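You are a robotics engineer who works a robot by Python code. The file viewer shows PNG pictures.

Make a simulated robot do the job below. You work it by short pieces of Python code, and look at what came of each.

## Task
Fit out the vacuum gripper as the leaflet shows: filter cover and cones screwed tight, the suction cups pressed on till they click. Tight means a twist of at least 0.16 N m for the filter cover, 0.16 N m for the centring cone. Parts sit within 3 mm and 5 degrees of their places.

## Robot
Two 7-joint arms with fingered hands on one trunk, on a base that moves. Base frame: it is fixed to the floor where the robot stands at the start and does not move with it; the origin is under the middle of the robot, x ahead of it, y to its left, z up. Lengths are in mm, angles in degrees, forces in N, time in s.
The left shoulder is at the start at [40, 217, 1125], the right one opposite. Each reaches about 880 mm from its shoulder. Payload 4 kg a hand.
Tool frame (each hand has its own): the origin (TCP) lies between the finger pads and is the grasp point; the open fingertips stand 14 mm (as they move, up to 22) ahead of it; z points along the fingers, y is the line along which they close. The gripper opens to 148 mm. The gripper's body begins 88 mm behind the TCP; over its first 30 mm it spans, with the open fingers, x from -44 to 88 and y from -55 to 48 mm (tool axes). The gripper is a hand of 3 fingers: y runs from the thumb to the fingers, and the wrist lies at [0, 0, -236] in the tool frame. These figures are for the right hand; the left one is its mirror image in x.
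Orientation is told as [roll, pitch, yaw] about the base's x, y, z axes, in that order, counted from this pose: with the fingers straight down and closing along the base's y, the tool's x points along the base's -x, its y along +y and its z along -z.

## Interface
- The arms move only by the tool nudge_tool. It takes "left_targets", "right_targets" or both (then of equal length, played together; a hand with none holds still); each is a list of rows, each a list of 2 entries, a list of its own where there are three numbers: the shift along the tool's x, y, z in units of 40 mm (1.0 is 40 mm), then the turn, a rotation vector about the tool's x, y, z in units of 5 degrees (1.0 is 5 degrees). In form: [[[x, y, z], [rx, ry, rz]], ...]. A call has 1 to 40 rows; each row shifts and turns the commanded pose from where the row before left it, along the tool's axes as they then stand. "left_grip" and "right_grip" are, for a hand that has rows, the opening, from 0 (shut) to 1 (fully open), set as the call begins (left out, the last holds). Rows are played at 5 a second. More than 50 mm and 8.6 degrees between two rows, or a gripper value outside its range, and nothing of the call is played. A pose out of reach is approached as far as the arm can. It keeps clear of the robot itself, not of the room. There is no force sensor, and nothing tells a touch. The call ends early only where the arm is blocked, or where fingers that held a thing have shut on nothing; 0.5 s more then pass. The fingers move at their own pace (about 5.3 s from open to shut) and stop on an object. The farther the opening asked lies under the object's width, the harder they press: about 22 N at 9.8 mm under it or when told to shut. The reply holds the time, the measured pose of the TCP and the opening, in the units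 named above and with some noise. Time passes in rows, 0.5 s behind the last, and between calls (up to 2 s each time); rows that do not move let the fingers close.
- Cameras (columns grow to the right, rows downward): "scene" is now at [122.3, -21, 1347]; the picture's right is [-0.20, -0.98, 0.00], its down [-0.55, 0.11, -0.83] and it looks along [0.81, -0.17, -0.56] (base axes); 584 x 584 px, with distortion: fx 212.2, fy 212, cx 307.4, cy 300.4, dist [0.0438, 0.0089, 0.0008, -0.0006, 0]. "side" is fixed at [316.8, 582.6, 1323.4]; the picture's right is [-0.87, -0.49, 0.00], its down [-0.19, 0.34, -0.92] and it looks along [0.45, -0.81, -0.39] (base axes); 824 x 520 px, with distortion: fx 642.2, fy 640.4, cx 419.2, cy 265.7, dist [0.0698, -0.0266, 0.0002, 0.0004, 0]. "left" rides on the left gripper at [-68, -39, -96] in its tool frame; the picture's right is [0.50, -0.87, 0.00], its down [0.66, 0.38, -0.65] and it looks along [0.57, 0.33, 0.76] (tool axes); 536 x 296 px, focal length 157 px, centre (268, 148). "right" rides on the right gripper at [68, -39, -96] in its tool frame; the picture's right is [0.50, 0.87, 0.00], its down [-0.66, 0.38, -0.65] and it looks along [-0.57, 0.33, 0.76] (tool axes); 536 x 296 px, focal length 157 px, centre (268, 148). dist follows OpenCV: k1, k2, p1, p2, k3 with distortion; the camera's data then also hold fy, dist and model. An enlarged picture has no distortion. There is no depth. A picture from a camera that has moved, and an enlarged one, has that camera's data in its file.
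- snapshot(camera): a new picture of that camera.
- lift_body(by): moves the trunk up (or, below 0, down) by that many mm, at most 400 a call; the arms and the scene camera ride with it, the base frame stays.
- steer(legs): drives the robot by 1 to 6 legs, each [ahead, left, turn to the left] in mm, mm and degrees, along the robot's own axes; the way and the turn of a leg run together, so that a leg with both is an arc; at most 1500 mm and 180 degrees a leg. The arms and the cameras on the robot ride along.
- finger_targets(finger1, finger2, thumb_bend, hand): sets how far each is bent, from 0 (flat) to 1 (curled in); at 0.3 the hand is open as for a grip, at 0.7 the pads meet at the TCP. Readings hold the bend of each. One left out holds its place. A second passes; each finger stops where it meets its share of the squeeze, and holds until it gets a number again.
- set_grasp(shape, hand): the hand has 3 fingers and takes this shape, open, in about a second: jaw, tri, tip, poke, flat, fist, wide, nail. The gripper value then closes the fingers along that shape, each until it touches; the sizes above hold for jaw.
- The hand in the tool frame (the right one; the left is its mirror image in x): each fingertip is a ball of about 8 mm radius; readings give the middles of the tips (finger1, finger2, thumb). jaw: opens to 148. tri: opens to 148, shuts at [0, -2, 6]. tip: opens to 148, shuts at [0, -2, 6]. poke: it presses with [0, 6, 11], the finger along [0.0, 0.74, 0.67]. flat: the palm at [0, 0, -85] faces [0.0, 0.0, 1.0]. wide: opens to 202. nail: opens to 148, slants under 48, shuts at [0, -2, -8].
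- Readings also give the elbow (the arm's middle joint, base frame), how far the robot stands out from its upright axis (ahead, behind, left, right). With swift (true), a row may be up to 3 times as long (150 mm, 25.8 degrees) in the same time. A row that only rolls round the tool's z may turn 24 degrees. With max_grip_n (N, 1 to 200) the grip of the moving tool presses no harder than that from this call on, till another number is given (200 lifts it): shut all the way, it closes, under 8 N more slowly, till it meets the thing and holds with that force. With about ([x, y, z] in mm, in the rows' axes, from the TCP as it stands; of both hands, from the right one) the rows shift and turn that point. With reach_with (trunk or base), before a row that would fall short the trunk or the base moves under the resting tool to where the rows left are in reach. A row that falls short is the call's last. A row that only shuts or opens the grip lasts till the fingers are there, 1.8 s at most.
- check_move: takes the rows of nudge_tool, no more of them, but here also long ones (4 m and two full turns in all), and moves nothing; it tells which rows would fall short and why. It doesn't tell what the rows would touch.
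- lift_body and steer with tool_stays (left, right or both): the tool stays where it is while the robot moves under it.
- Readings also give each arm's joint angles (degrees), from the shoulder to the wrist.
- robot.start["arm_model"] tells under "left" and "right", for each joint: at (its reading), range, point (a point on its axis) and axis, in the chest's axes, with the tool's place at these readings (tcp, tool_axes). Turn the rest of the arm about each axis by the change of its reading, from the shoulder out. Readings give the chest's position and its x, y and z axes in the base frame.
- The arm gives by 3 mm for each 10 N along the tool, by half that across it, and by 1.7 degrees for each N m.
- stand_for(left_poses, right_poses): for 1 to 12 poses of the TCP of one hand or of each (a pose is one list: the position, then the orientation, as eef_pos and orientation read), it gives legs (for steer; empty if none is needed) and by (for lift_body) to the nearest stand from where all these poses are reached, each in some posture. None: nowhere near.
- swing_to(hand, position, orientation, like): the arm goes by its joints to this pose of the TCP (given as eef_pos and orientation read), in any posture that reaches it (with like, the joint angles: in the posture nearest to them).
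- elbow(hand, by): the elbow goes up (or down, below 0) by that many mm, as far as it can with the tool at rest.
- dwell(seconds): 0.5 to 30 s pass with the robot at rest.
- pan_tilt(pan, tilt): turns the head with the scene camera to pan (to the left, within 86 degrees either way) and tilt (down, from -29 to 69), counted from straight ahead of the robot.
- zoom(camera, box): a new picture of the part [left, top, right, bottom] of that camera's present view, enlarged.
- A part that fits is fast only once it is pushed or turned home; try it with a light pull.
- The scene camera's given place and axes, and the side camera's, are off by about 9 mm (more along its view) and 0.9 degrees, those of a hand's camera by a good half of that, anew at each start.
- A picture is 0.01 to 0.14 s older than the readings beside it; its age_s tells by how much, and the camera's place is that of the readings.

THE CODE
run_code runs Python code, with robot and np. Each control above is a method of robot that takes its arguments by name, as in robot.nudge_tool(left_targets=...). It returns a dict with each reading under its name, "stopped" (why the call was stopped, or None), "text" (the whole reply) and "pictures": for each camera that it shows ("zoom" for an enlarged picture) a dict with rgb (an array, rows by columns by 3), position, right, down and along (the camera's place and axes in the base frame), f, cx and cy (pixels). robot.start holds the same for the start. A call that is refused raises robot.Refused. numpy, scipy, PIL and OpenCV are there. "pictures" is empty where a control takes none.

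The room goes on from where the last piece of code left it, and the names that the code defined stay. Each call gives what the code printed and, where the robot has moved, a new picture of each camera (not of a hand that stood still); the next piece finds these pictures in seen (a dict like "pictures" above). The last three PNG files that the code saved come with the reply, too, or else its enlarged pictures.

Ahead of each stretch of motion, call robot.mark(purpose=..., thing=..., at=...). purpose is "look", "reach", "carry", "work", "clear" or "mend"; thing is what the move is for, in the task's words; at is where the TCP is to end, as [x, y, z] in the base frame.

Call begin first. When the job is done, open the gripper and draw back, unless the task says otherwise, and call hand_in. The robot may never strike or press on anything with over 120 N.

Request:
begin()

```text
The code runs in /workdir/runs/start0.
time: 0.0
left_eef_pos: [438.7, 111.5, 1241.8]
left_orientation: [0.0, 0.1, -0.1]
left_gripper_width: 147.8
left_shape: jaw
left_bend: [0.3, 0.3, 0.3]
left_fingertips: [[-70.7, 41.9, 5.5], [71.5, 41.0, 5.4], [0.5, -81.9, 6.5]]
left_joint angles: [137.9, 21.3, -100.5, 77.8, -98.6, 135.6, -82.2]
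left_elbow: [276.7, 320.2, 1377.7]
right_eef_pos: [388.0, -232.1, 1185.0]
right_orientation: [0.1, 0.0, 0.0]
right_gripper_width: 147.9
right_shape: jaw
right_bend: [0.3, 0.3, 0.3]
right_fingertips: [[70.8, 40.8, 6.0], [-70.6, 40.9, 6.3], [-0.2, -82.6, 6.4]]
right_joint angles: [-18.1, 146.5, 41.0, 102.5, -69.7, 104.1, 98.2]
right_elbow: [159.5, -399.9, 1413.8]
trunk travel left (down, up): [-295.0, 211.0]
robot x, y, heading: [0.6, -3.5, 0.0]
stands out: [533.0, 276.0, 395.0, 483.0]
chest position: [4.6, -0.5, 1125.1]
chest axes: [[1.0, 0.0, -0.0037], [0.0, 1.0, 0.0005], [0.0037, -0.0005, 1.0]]
head pan, tilt: [-11.8, 33.7]
at 0 s; pictures: scene, right, left, side
```

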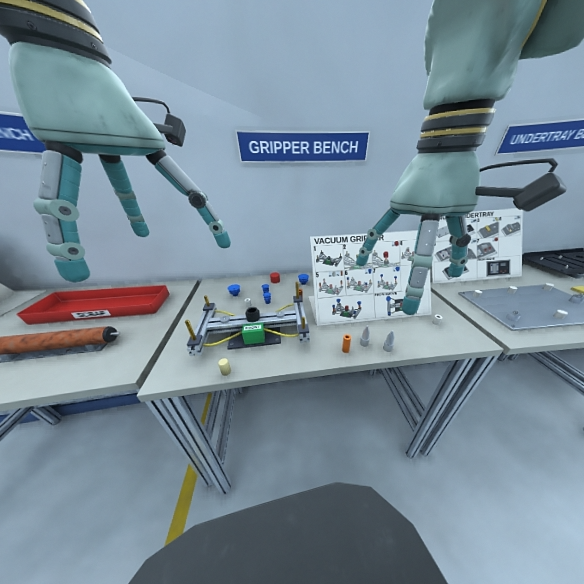

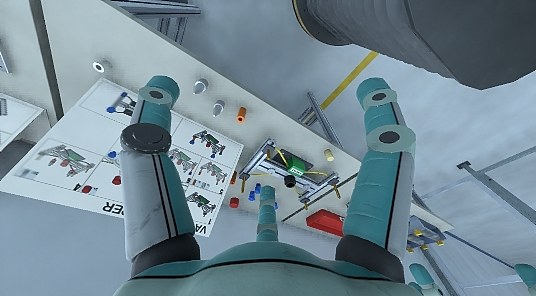

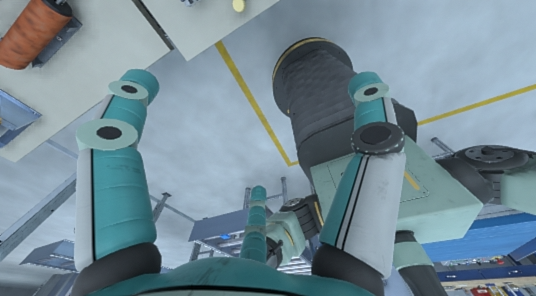

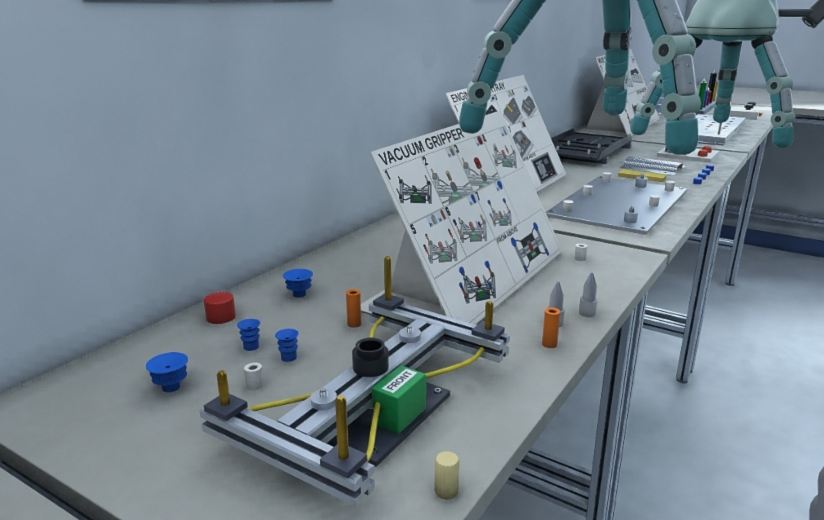

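```python
from PIL import Image
import json
print(robot.start.keys())
for k,v in robot.start['pictures'].items():
    print(k,{a:b for a,b in v.items() if a!='rgb'})
print(robot.start['arm_model'])
r=robot.zoom(camera='side',box=[360,110,580,330]); 
print({a:b for a,b in r['pictures']['zoom'].items() if a!='rgb'}, r['pictures']['zoom']['rgb'].shape)
r=robot.zoom(camera='scene',box=[305,215,440,335])
```

```text
dict_keys(['stopped', 'text', 'time', 'left_eef_pos', 'left_orientation', 'left_gripper_width', 'left_shape', 'left_bend', 'left_fingertips', 'left_joint angles', 'left_elbow', 'right_eef_pos', 'right_orientation', 'right_gripper_width', 'right_shape', 'right_bend', 'right_fingertips', 'right_joint angles', 'right_elbow', 'trunk travel left (down, up)', 'robot x, y, heading', 'stands out', 'chest position', 'chest axes', 'head pan, tilt', 'pictures', 'arm_model'])
scene {'position': array([ 122.3,  -21. , 1347. ]), 'right': array([-2.042e-01, -9.789e-01,  2.000e-04]), 'down': array([-0.546 ,  0.1137, -0.8301]), 'along': array([ 0.8125, -0.1696, -0.5577]), 'f': 212.2, 'cx': 307.4, 'cy': 300.4, 'fy': 212.0, 'dist': array([ 0.0438,  0.0089,  0.0008, -0.0006,  0.    ]), 'model': 'radial', 'age_s': 0.039}
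right {'position': array([ 320.1, -272.3, 1279.9]), 'right': array([-5.00e-01,  8.66e-01,  1.00e-04]), 'down': array([0.655 , 0.3781, 0.6542]), 'along': array([ 0.5664,  0.3272, -0.7564]), 'f': 156.8, 'cx': 268.0, 'cy': 148.0, 'age_s': 0.051}
left {'position': array([ 506.2,   71.5, 1338.1]), 'right': array([-0.4998, -0.8661, -0.0012]), 'down': array([-0.6551,  0.3773,  0.6545]), 'along': array([-0.5665,  0.328 , -0.756 ]), 'f': 156.8, 'cx': 268.0, 'cy': 148.0, 'age_s': 0.055}
side {'position': array([ 316.8,  582.6, 1323.4]), 'right': array([-0.8739, -0.4861,  0.    ]), 'down': array([-0.1878,  0.3377, -0.9223]), 'along': array([ 0.4483, -0.806 , -0.3864]), 'f': 642.2, 'cx': 419.2, 'cy': 265.7, 'fy': 640.4, 'dist': array([ 0.0698, -0.0266,  0.0002,  0.0004,  0.    ]), 'model': 'radial', 'age_s': 0.029}
{'left': {'at': [137.93, 21.35, -100.47, 77.77, -98.61, 135.63, -82.2], 'range': [[-66.0, 170.0], [-23.0, 147.0], [-147.0, 147.0], [2.0, 144.0], [-164.0, 164.0], [-164.0, 164.0], [-172.0, 172.0]], 'point': [[35.8, 147.0, 0.9], [35.8, 217.2, 0.8], [103.9, 257.1, 76.8], [274.1, 322.7, 258.5], [334.2, 266.6, 303.7], [428.1, 112.1, 358.4], [428.5, 112.1, 303.4]], 'axis': [[0.0, -1.0, 0.0005], [-0.7448, 0.0004, 0.6673], [-0.6215, -0.3644, -0.6935], [0.6883, 0.1689, -0.7055], [-0.4974, 0.8178, -0.2895], [0.1142, 0.8582, 0.5005], [-0.0065, 0.0005, 1.0]], 'slides': [False, False, False, False, False, False, False], 'tcp': [429.6, 112.0, 122.7], 'tool_axes': [[-1.0, -0.0002, -0.0065], [-0.0002, 1.0, -0.0005], [0.0065, -0.0005, -1.0]]}, 'right': {'at': [-18.12, 146.45, 40.96, 102.48, -69.72, 104.07, 98.21], 'range': [[-66.0, 170.0], [-23.0, 147.0], [-147.0, 147.0], [2.0, 144.0], [-164.0, 164.0], [-164.0, 164.0], [-172.0, 172.0]], 'point': [[35.8, -145.8, 1.0], [35.8, -216.0, 1.1],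 [63.9, -276.5, 88.0], [154.4, -401.2, 294.2], [234.4, -355.8, 312.7], [377.0, -232.5, 301.1], [377.4, -232.5, 246.1]], 'axis': [[0.0, -1.0, 0.0005], [-0.9516, 0.0002, 0.3074], [0.2562, -0.5522, 0.7934], [-0.4955, 0.6297, 0.5983], [0.755, 0.6528, -0.0618], [-0.1199, 0.8575, -0.5002], [0.0072, 0.0009, -1.0]], 'slides': [False, False, False, False, False, False, False], 'tcp': [378.7, -232.3, 65.4], 'tool_axes': [[-1.0, 0.0001, -0.0072], [0.0001, 1.0, 0.0009], [0.0072, 0.0009, -1.0]]}}
{'position': array([ 316.8,  582.6, 1323.4]), 'right': array([-0.8739, -0.4861,  0.    ]), 'down': array([-0.1878,  0.3377, -0.9223]), 'along': array([ 0.4483, -0.806 , -0.3864]), 'f': 1511.4, 'cx': 293.2, 'cy': 365.8, 'age_s': 0.029} (517, 824, 3)
at 0 s; pictures: 002_zoom.png, 003_zoom.png
```

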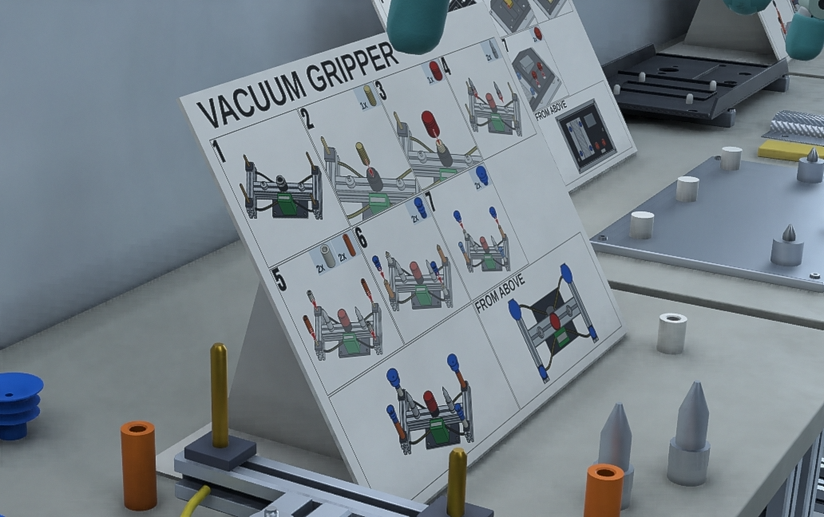

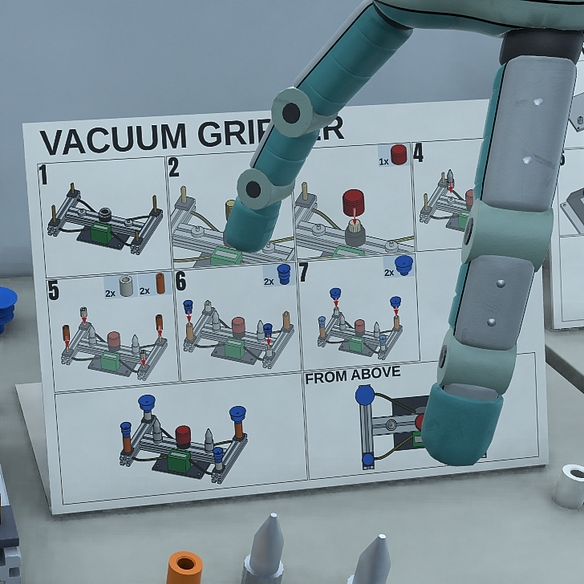

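```python
def Z(cam,box):
    return robot.zoom(camera=cam,box=[float(b) for b in box])['pictures']['zoom']
def save(img,name): Image.fromarray(img).save(name)
a=Z('scene',[313,267,347,301]);b=Z('scene',[343,267,377,301]);c=Z('scene',[372,264,406,298]);d=Z('scene',[325,296,365,336])
print(a['rgb'].shape)
save(np.vstack([np.hstack([a['rgb'],b['rgb']]),np.hstack([c['rgb'],d['rgb']])]),'a.png')
a=Z('side',[400,190,530,275]);b=Z('side',[440,222,570,307]);c=Z('side',[400,130,530,215])
save(np.vstack([a['rgb'],b['rgb']]),'b.png')
save(c['rgb'],'c.png')
```

```text
(584, 584, 3)
at 0 s; pictures: a.png, b.png, c.png
```

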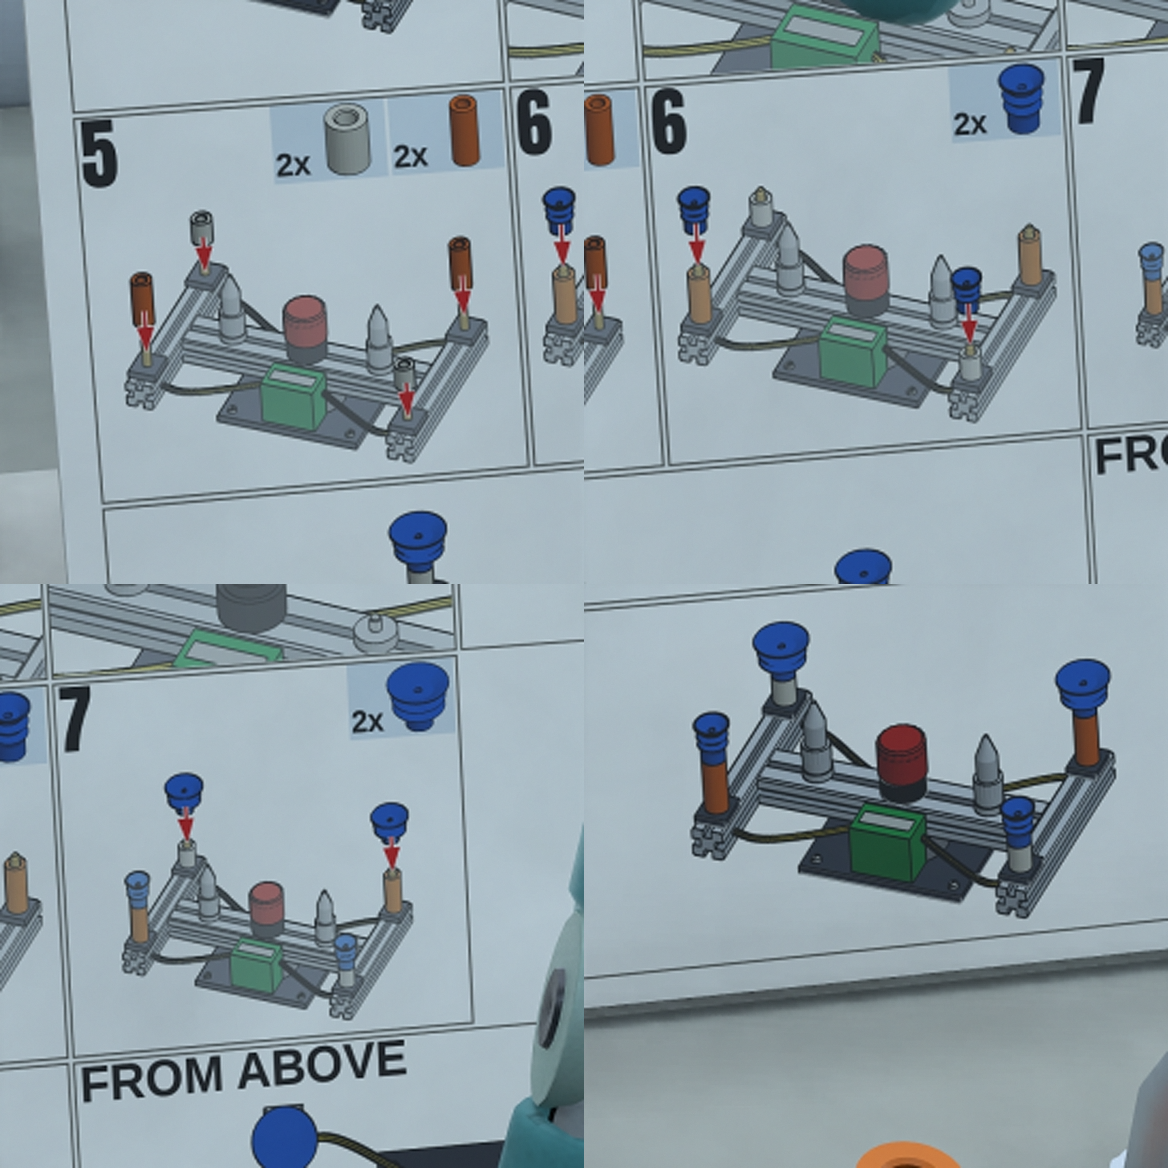

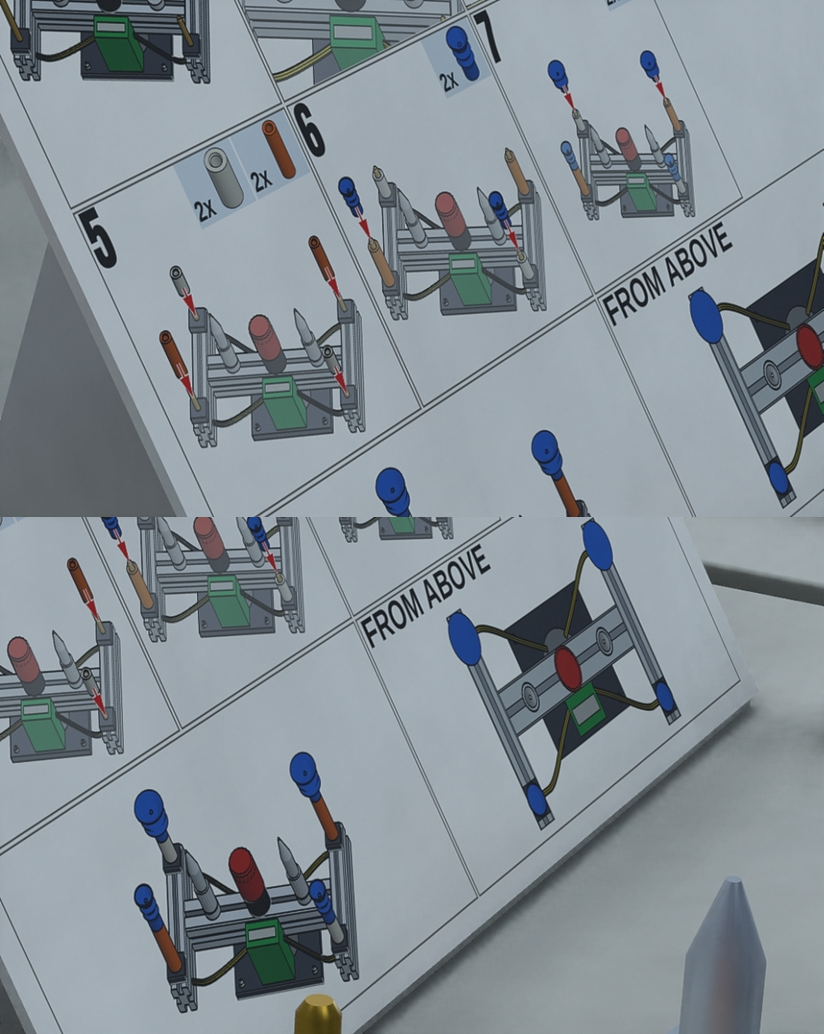

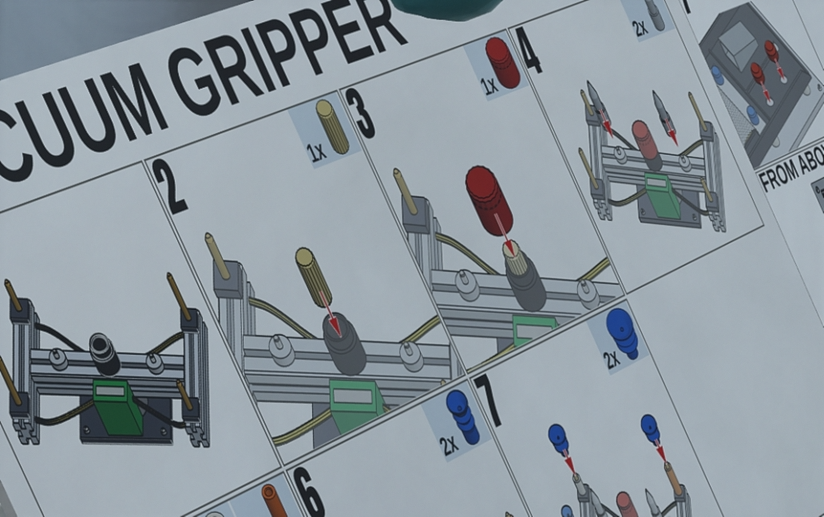

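```python
S1=Z('side',[130,240,410,420]);S2=Z('side',[180,320,500,520]);S3=Z('side',[340,220,620,400])
C1=Z('scene',[180,255,320,395]);C2=Z('scene',[320,270,460,410])
save(np.vstack([S1['rgb'],S2['rgb']]),'a.png');save(S3['rgb'],'b.png');save(np.hstack([C1['rgb'],C2['rgb']]),'c.png')
```

```text
at 0 s; pictures: a.png, b.png, c.png
```

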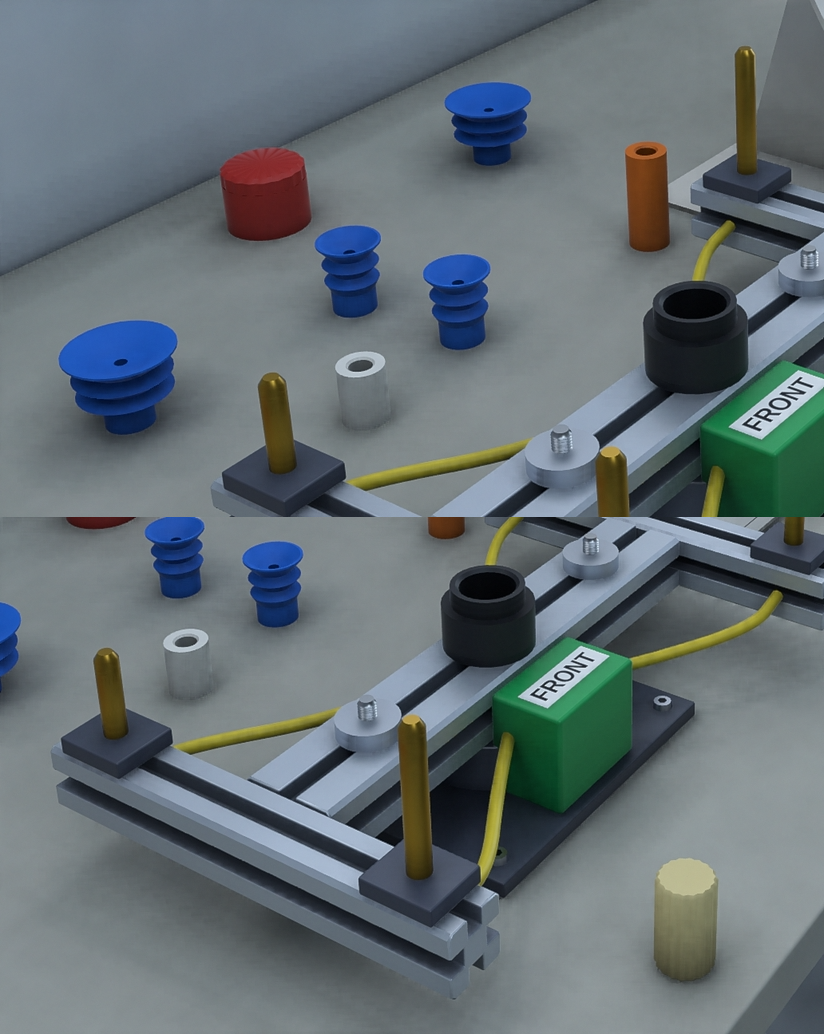

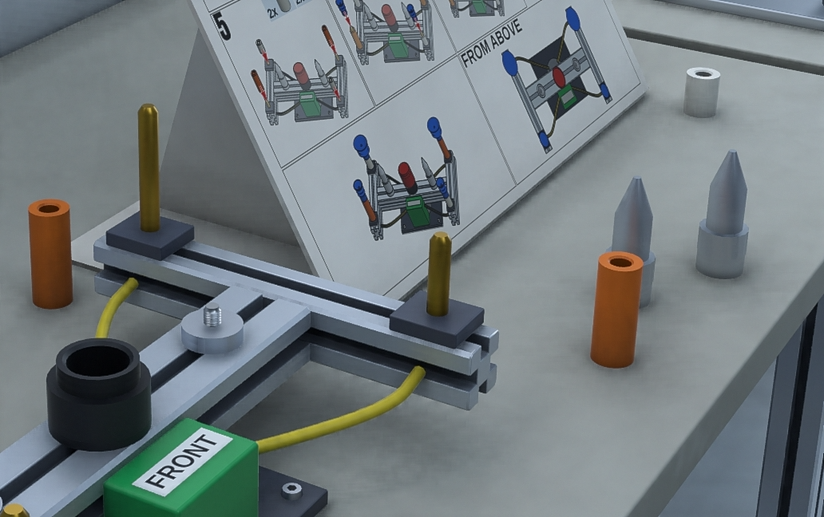

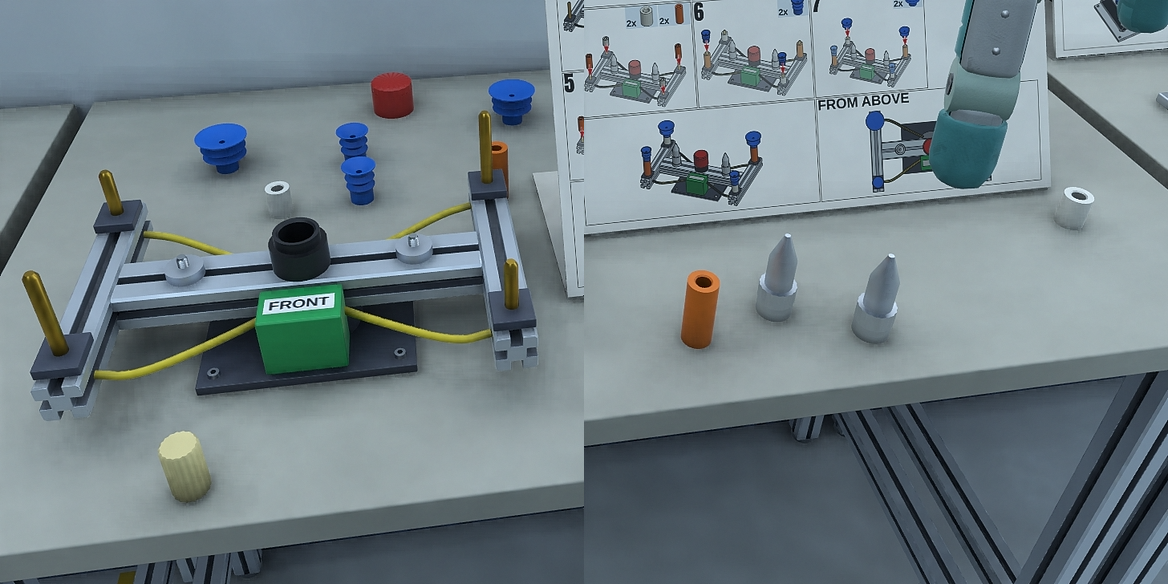

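```python
import cv2
from scipy.spatial.transform import Rotation as Rot
from scipy.optimize import least_squares
def camR(c):
    M=np.array([c['right'],c['down'],c['along']],float).T
    U,_,Vt=np.linalg.svd(M); return U@Vt
def ray(c,uv):
    d=camR(c)@np.array([(uv[0]-c['cx'])/c['f'],(uv[1]-c['cy'])/c.get('fy',c['f']),1.0]); return np.array(c['position'],float),d/np.linalg.norm(d)
def proj(c,P):
    q=(np.asarray(P,float)-c['position'])@camR(c)
    x=q[...,0]/q[...,2];y=q[...,1]/q[...,2]
    if 'dist' in c:
        k1,k2,p1,p2,k3=c['dist'];r2=x*x+y*y;s=1+k1*r2+k2*r2**2+k3*r2**3
        x,y=x*s+2*p1*x*y+p2*(r2+2*x*x),y*s+p1*(r2+2*y*y)+2*p2*x*y
    return np.stack([c['f']*x+c['cx'],c.get('fy',c['f'])*y+c['cy']],-1)
def tri(rays):
    A=np.zeros((3,3));b=np.zeros(3)
    for o,d in rays:
        M=np.eye(3)-np.outer(d,d);A+=M;b+=M@o
    P=np.linalg.solve(A,b)
    return P,[float(np.linalg.norm(np.cross(P-o,d))) for o,d in rays]
np.set_printoptions(precision=1,suppress=True,linewidth=160)
rough={
'pinBL':((S1,(271,377)),(C1,(105,173))),
'pinBR':((S1,(744,49)),(C1,(485,113))),
'pinFL':((S2,(412,721-517)),(C1,(29,274))),
'pinFR':((S3,(440,235)),(C1,(511,262))),
'house':((S1,(696,301)),(C1,(296,231))),
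'studL':((S1,(561,430)),(C1,(182,258))),
'studR':((S3,(212,309)),(C1,(413,237))),
'filter':((S2,(686,876-517)),(C1,(179,445))),
'cover':((S1,(263,163)),(C1,(392,80))),
'bigL':((S1,(118,349)),(C1,(220,135))),
'bigR':((S1,(488,98)),(C1,(512,89))),
'smB':((S1,(347,239)),(C1,(352,129))),
'smF':((S1,(457,269)),(C1,(358,164))),
'whiteL':((S1,(361,364)),(C1,(277,187))),
'orB':((S1,(646,151)),(C1,(497,147))),
'orF':((S3,(619,262)),(C2,(703-584,281))),
'cone1':((S3,(637,178)),(C2,(787-584,236))),
'cone2':((S3,(732,151)),(C2,(891-584,256))),
'whiteR':((S3,(703,74)),(C2,(1079-584,195))),
}
P0={}
for k,v in rough.items():
    P,e=tri([ray(*x) for x in v]);P0[k]=P;print(k,P,np.round(e,1))
```

```text
pinBL [769.1 184.8 967.3] [0.8 0.8]
pinBR [ 757.3 -117.4  991.5] [0.9 0.9]
pinFL [610.9 195.9 993.6] [1.1 1.1]
pinFR [ 598.4 -108.3  962.7] [0.4 0.4]
house [683.5  39.4 950. ] [0.4 0.4]
studL [687.8 124.5 935.7] [1.2 1.2]
studR [680.4 -46.6 933.2] [0.2 0.2]
filter [542.  118.2 897.8] [2.7 2.7]
cover [1025.7  -54.7  894.9] [1.2 1.2]
bigL [934.  122.4 898.6] [0.4 0.4]
bigR [ 973.6 -180.7  896.5] [1.4 1.4]
smB [920.4  -6.5 897.5] [0.8 0.8]
smF [853.3  -9.2 897.1] [0.6 0.6]
whiteL [845.4  66.8 887.2] [0. 0.]
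orB [ 833.4 -139.4  911.1] [1.1 1.1]
orF [ 551.9 -231.2  906.3] [0.6 0.6]
cone1 [ 566.1 -298.6  923.4] [0. 0.]
cone2 [ 532.6 -361.7  922.1] [0. 0.]
whiteR [ 611.4 -593.   876.8] [1.6 1.6]
at 0 s; pictures: none, as the robot has not moved
```

```python
L1=Z('left',[200,0,536,296]); R1=Z('right',[268,0,536,148])
save(np.vstack([L1['rgb'],R1['rgb']]),'a.png')
H1=Z('side',[440,0,824,180]); save(H1['rgb'],'b.png')
H2=Z('scene',[0,40,260,300]);H3=Z('scene',[340,130,540,330]); save(np.hstack([H2['rgb'],H3['rgb']]),'c.png')
for k in ['cover','bigL','bigR','smB','smF','whiteL','orB','filter','house','whiteR','cone2']:
    p=list(P0[k]-[0,0,5])+[0,0,0]
    for h in ['left','right']:
        r=robot.stand_for(**{h+'_poses':[p]})
        print(k,h,r['text'][:200])
def onplane(c,uv,z):
    o,d=ray(c,uv);return o+d*(z-o[2])/d[2]
print(onplane(C1,(0,556),855),onplane(C1,(583,478),855),onplane(C2,(1,420),850),onplane(C2,(583,346),850))
```

```text
cover left legs: [[300.0, -75.0, 0.0], [0.0, 0.0, -60.0]]
by: -100.0
cover right legs: [[300.0, 0.0, 0.0], [0.0, 0.0, 60.0]]
by: -100.0
bigL left legs: [[300.0, 0.0, 0.0], [0.0, 0.0, -30.0]]
by: -100.0
bigL right legs: [[225.0, 75.0, 0.0], [0.0, 0.0, 60.0]]
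by: 0.0
bigR left legs: [[300.0, -75.0, 0.0], [0.0, 0.0, -60.0]]
by: -100.0
bigR right legs: [[300.0, 0.0, 0.0], [0.0, 0.0, 60.0]]
by: -100.0
smB left legs: [[300.0, -75.0, 0.0], [0.0, 0.0, -30.0]]
by: -100.0
smB right legs: [[300.0, 0.0, 0.0], [0.0, 0.0, 30.0]]
by: -100.0
smF left legs: [[225.0, 0.0, 0.0], [0.0, 0.0, -30.0]]
by: 0.0
smF right legs: [[225.0, 0.0, 0.0], [0.0, 0.0, 30.0]]
by: 0.0
whiteL left legs: [[300.0, -75.0, 0.0]]
by: -100.0
whiteL right legs: [[225.0, 75.0, 0.0], [0.0, 0.0, 30.0]]
by: 0.0
orB left legs: [[300.0, -300.0, 0.0]]
by: -100.0
orB right legs: [[225.0, 0.0, 0.0], [0.0, 0.0, 15.0]]
by: 0.0
filter left legs: []
by: 0.0
filter right legs: [[75.0, 75.0, 0.0]]
by: 0.0
house left legs: [[150.0, -75.0, 0.0]]
by: 0.0
house right legs: [[150.0, 150.0, 0.0]]
by: 0.0
whiteR left legs: [[225.0, -450.0, 0.0]]
by: 0.0
whiteR right legs: [[150.0, -75.0, 0.0]]
by: 0.0
cone2 left legs: [[150.0, -225.0, 0.0]]
by: 0.0
cone2 right legs: []
by: 0.0
[510.8 229.5 855. ] [ 493.9 -136.1  855. ] [ 495.8 -132.8  850. ] [ 472.3 -566.   850. ]
at 0 s; pictures: scene, side, a.png, b.png, c.png
```

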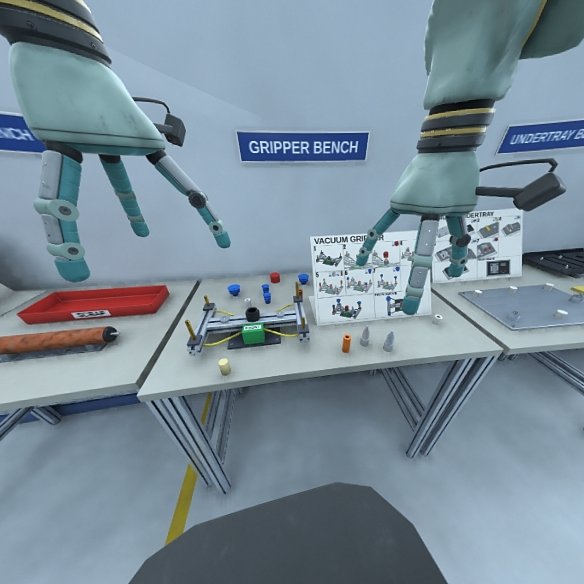

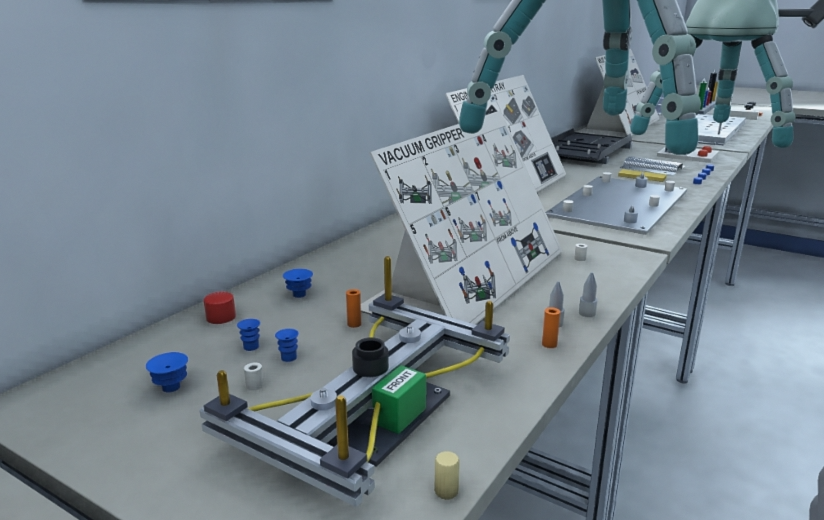

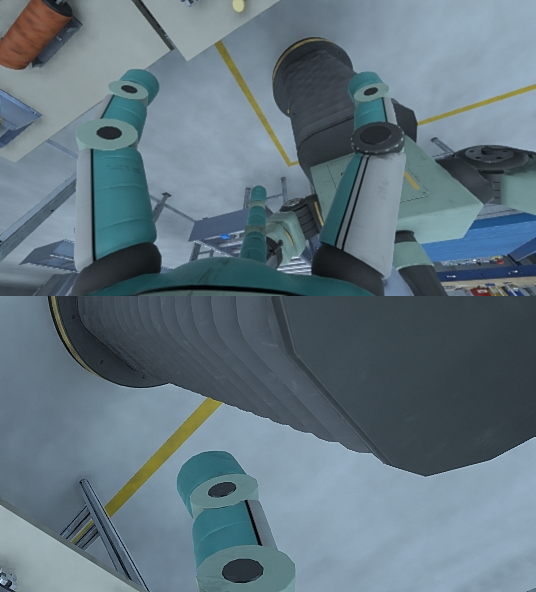

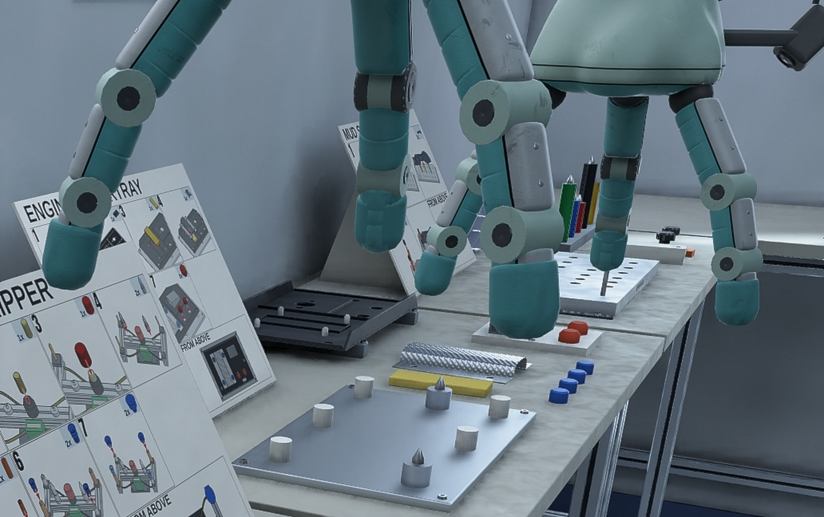

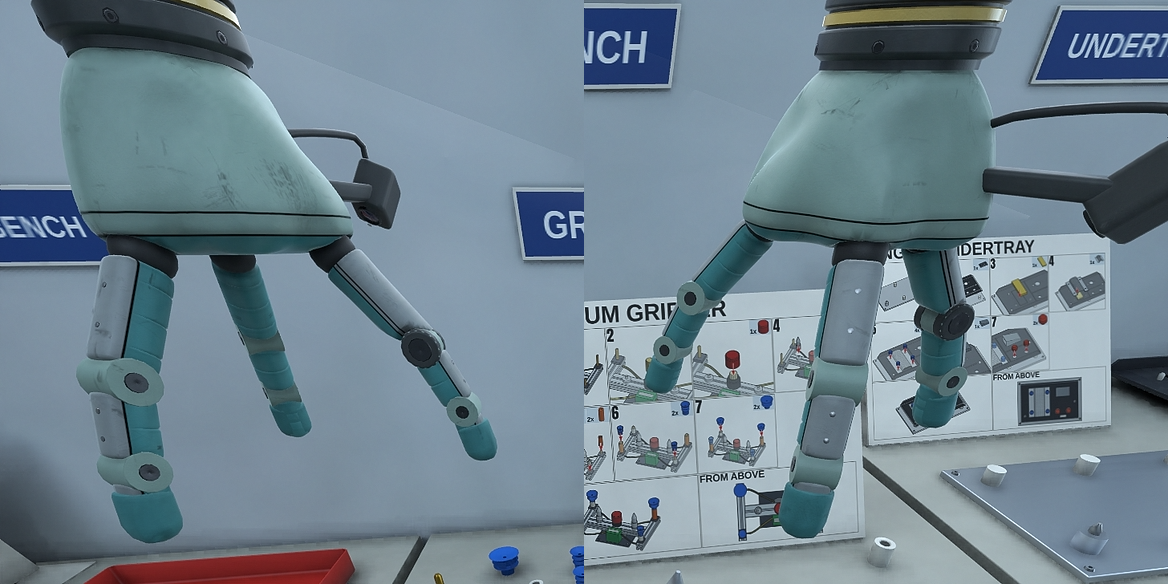

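```python
B1=Z('scene',[100,330,460,584]); save(B1['rgb'],'a.png')
L1=Z('left',[255,20,500,250]); save(np.array(Image.fromarray(L1['rgb']).resize((1072,592),Image.LANCZOS)),'b.png')
save(np.array(Image.fromarray(R1['rgb']).resize((1072,592),Image.LANCZOS)),'c.png')
```

```text
at 0 s; pictures: a.png, b.png, c.png
```

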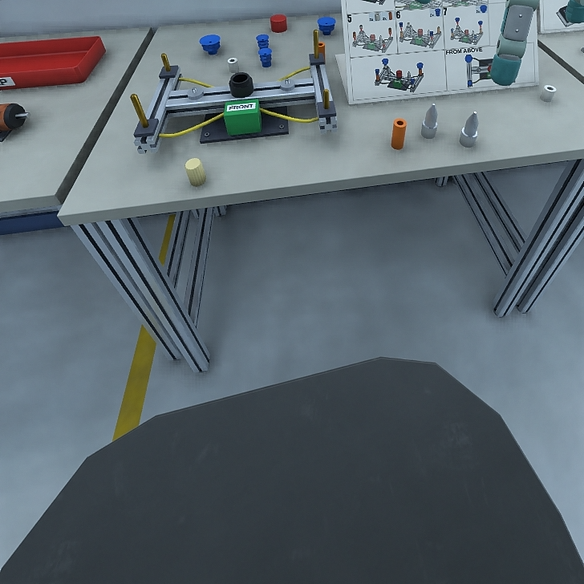

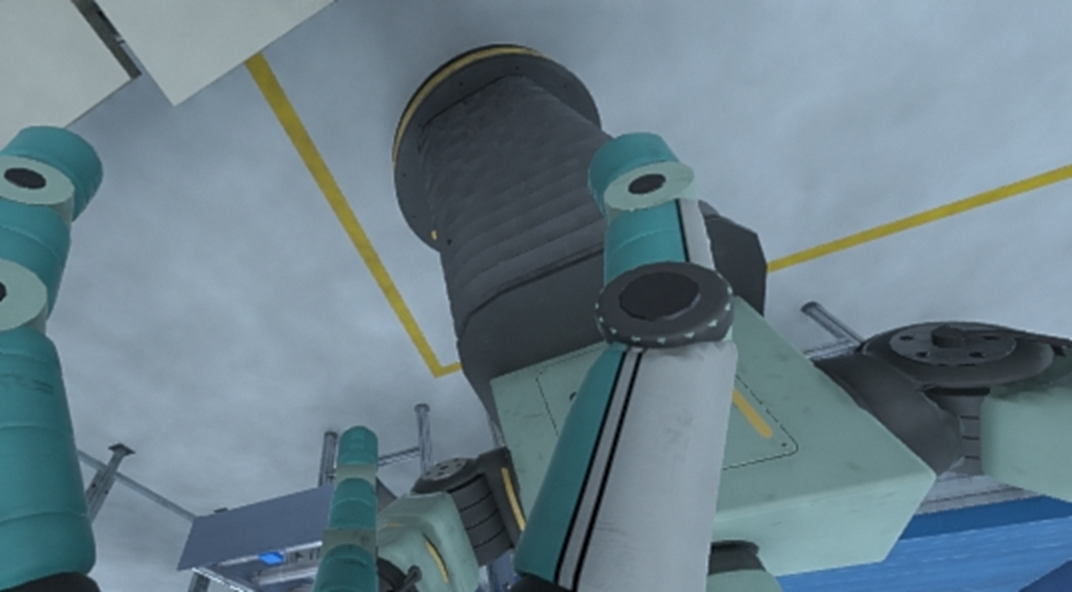

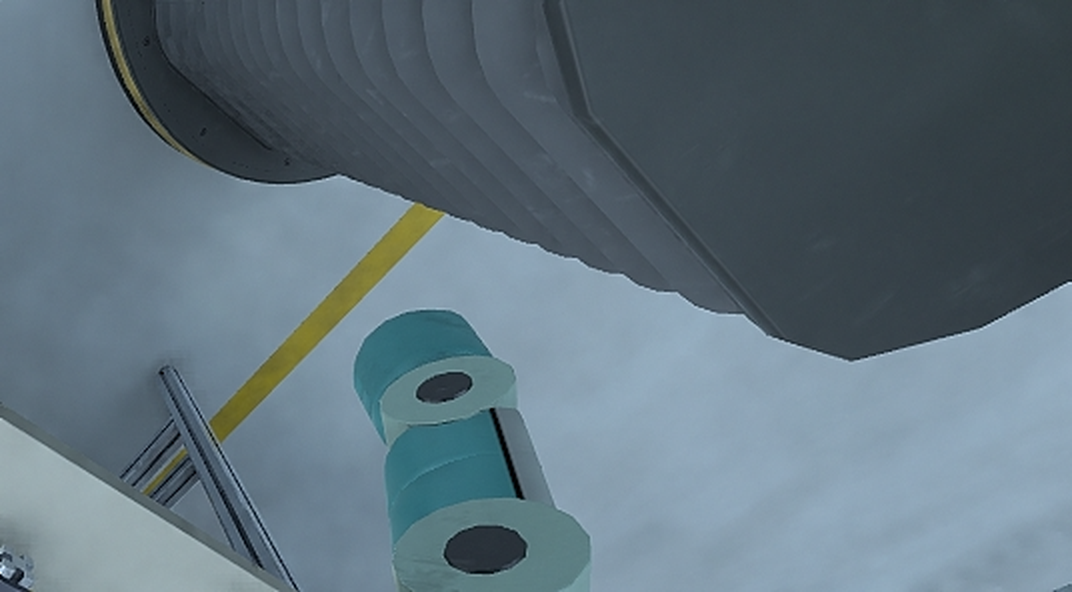

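```python
for a,b in [((381,358),(592,117)),((157,416),(775,333)),((87,457),(852,360))]:
    print(tri([ray(B1,a),ray(R1,np.array(b)/2)]))
for z in (900,950):
  print([onplane(B1,p,z) for p in [(87,457),(157,416),(381,358),(435,363),(501,416),(560,515)]])
print('legs',onplane(B1,(203,370),0),onplane(B1,(500,316),0))
print('corner',onplane(B1,(57,216),855))
print([onplane(L1,np.array(p)/2,200) for p in [(396,150),(430,80),(510,45),(598,115),(430,245)]])
```

```text
(array([222.4, -77. , 989.6]), [5.853878090170672, 5.853878090170636])
(array([223.5,  94.6, 975.3]), [1.5588392587765467, 1.5588392587766169])
(array([211.3, 138.1, 977.9]), [2.1631150617623884, 2.163115061762263])
[array([227.8, 169.9, 900. ]), array([242.4, 116.8, 900. ]), array([241.3, -95. , 900. ]), array([ 226.5, -146.4,  900. ]), array([ 178.8, -188.3,  900. ]), array([ 119.4, -200.5,  900. ])]
[array([216. , 148.6, 950. ]), array([229. , 101.4, 950. ]), array([227.9, -86.8, 950. ]), array([ 214.8, -132.3,  950. ]), array([ 172.4, -169.6,  950. ]), array([ 119.7, -180.4,  950. ])]
legs [561.  280.4   0. ] [ 506.7 -661.1    0. ]
corner [516.2 320.5 855. ]
[array([188.4, 213.5, 200. ]), array([289.7,  63.9, 200. ]), array([ 260.3, -126.8,  200. ]), array([   5.6, -274.3,  200. ]), array([-116.6,  258.2,  200. ])]
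at 0 s; pictures: none, as the robot has not moved
```

```python
R0=np.diag([-1.,1,-1])
def ori2R(o): return Rot.from_euler('xyz',o,degrees=True).as_matrix()@R0
def R2ori(R): return Rot.from_matrix(R@R0.T).as_euler('xyz',degrees=True)
st=robot.start
def rowto(p0,Ra,p1,Rb):
    return [list(map(float,Ra.T@(np.array(p1)-p0)/40)),list(map(float,Rot.from_matrix(Ra.T@Rb).as_rotvec(degrees=True)/5))]
p=np.array(st['right_eef_pos']);R=ori2R(st['right_orientation'])
for x in [600,620,640,660,680,700,300,260,220]:
    r=robot.check_move(right_targets=[rowto(p,R,[x,-217,890],R)])
    print(x,r['text'][:400].replace('\n',' | '))
print(r.keys())
# leaflet corners
LA=Z('side',[360,110,580,330]);LB=Z('scene',[305,215,440,335])
for a,b in [((184,96),(25,124)),((628,337),(549,464)),((156,459),(15,384))]:
    print(tri([ray(LA,a),ray(LB,b)]))
print(onplane(LB,(52,514),853))
```

```text
600 right hand would fall short: row 1 (row 1: joint 1, 2 at its end (1 is at the shoulder); short by 75.0 mm and 0.0 degrees; another posture of the arm reaches the last pose; with reach_with the robot looks for a place from which the rows are in reach) | right fingertips at the last pose, as now bent (base frame): [[527.0, -177.0, 886.0], [669.0, -177.0, 886.0], [598.0, -300.0, 886.0]]
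620 right hand would fall short: row 1 (row 1: joint 1, 2 at its end (1 is at the shoulder); short by 95.0 mm and 0.0 degrees; another posture of the arm reaches the last pose; with reach_with the robot looks for a place from which the rows are in reach) | right fingertips at the last pose, as now bent (base frame): [[547.0, -177.0, 886.0], [689.0, -177.0, 886.0], [618.0, -300.0, 886.0]]
640 right hand would fall short: row 1 (row 1: joint 1, 2 at its end (1 is at the shoulder); short by 119.0 mm and 0.0 degrees; another posture of the arm reaches the last pose; with reach_with the robot looks for a place from which the rows are in reach) | right fingertips at the last pose, as now bent (base frame): [[567.0, -177.0, 886.0], [709.0, -177.0, 886.0], [638.0, -300.0, 886.0]]
660 right hand would fall short: row 1 (row 1: joint 1, 2 at its end (1 is at the shoulder); short by 141.0 mm and 0.0 degrees; another posture of the arm reaches the last pose; with reach_with the robot looks for a place from which the rows are in reach) | right fingertips at the last pose, as now bent (base frame): [[587.0, -177.0, 886.0], [729.0, -177.0, 886.0], [658.0, -300.0, 886.0]]
680 right hand would fall short: row 1 (row 1: joint 1, 2 at its end (1 is at the shoulder); short by 162.0 mm and 0.0 degrees; another posture of the arm reaches the last pose; with reach_with the robot looks for a place from which the rows are in reach) | right fingertips at the last pose, as now bent (base frame): [[607.0, -177.0, 886.0], [749.0, -177.0, 886.0], [678.0, -300.0, 886.0]]
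700 right hand would fall short: row 1 (row 1: joint 1, 2 at its end (1 is at the shoulder); short by 186.0 mm and 0.0 degrees; no clear posture reaches the last pose from here; it does with the base 100.0 mm ahead and 0.0 to the left; it does with the tool turned by [0.0, -15.0, 0.0] degrees about the base axes; with reach_with the robot looks for a place from which the rows are in reach) | right finge
300 right hand would fall short: row 1 (row 1: joint 4 at its end (1 is at the shoulder); short by 31.0 mm and 0.0 degrees; the last pose is in reach with the trunk moved by -100.0 mm; with reach_with the robot looks for a place from which the rows are in reach) | right fingertips at the last pose, as now bent (base frame): [[227.0, -177.0, 886.0], [369.0, -177.0, 886.0], [298.0, -300.0, 885.0]]
260 right hand would fall short: row 1 (row 1: joint 4 at its end (1 is at the shoulder); short by 93.0 mm and 0.0 degrees; the last pose is in reach with the trunk moved by -200.0 mm; with reach_with the robot looks for a place from which the rows are in reach) | right fingertips at the last pose, as now bent (base frame): [[187.0, -177.0, 886.0], [329.0, -177.0, 886.0], [258.0, -300.0, 885.0]]
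220 right hand would fall short: row 1 (row 1: joint 4 at its end (1 is at the shoulder); short by 132.0 mm and 0.0 degrees; the last pose is in reach with the trunk moved by -200.0 mm; with reach_with the robot looks for a place from which the rows are in reach) | right fingertips at the last pose, as now bent (base frame): [[147.0, -177.0, 886.0], [289.0, -177.0, 886.0], [218.0, -300.0, 885.0]]
dict_keys(['stopped', 'text', 'right hand would fall short', 'right fingertips at the last pose, as now bent (base frame)', 'pictures'])
(array([ 815.5, -177. , 1123.3]), [2.6521738187397554, 2.652173818739786])
(array([ 652.9, -607.9,  849.3]), [3.642892376278333, 3.6428923762781986])
(array([ 845.7, -176.4,  870.2]), [0.8538151486061695, 0.8538151486058314])
[ 677.9 -171.2  853. ]
at 0 s; pictures: scene, side, 055_zoom.png, 056_zoom.png
```

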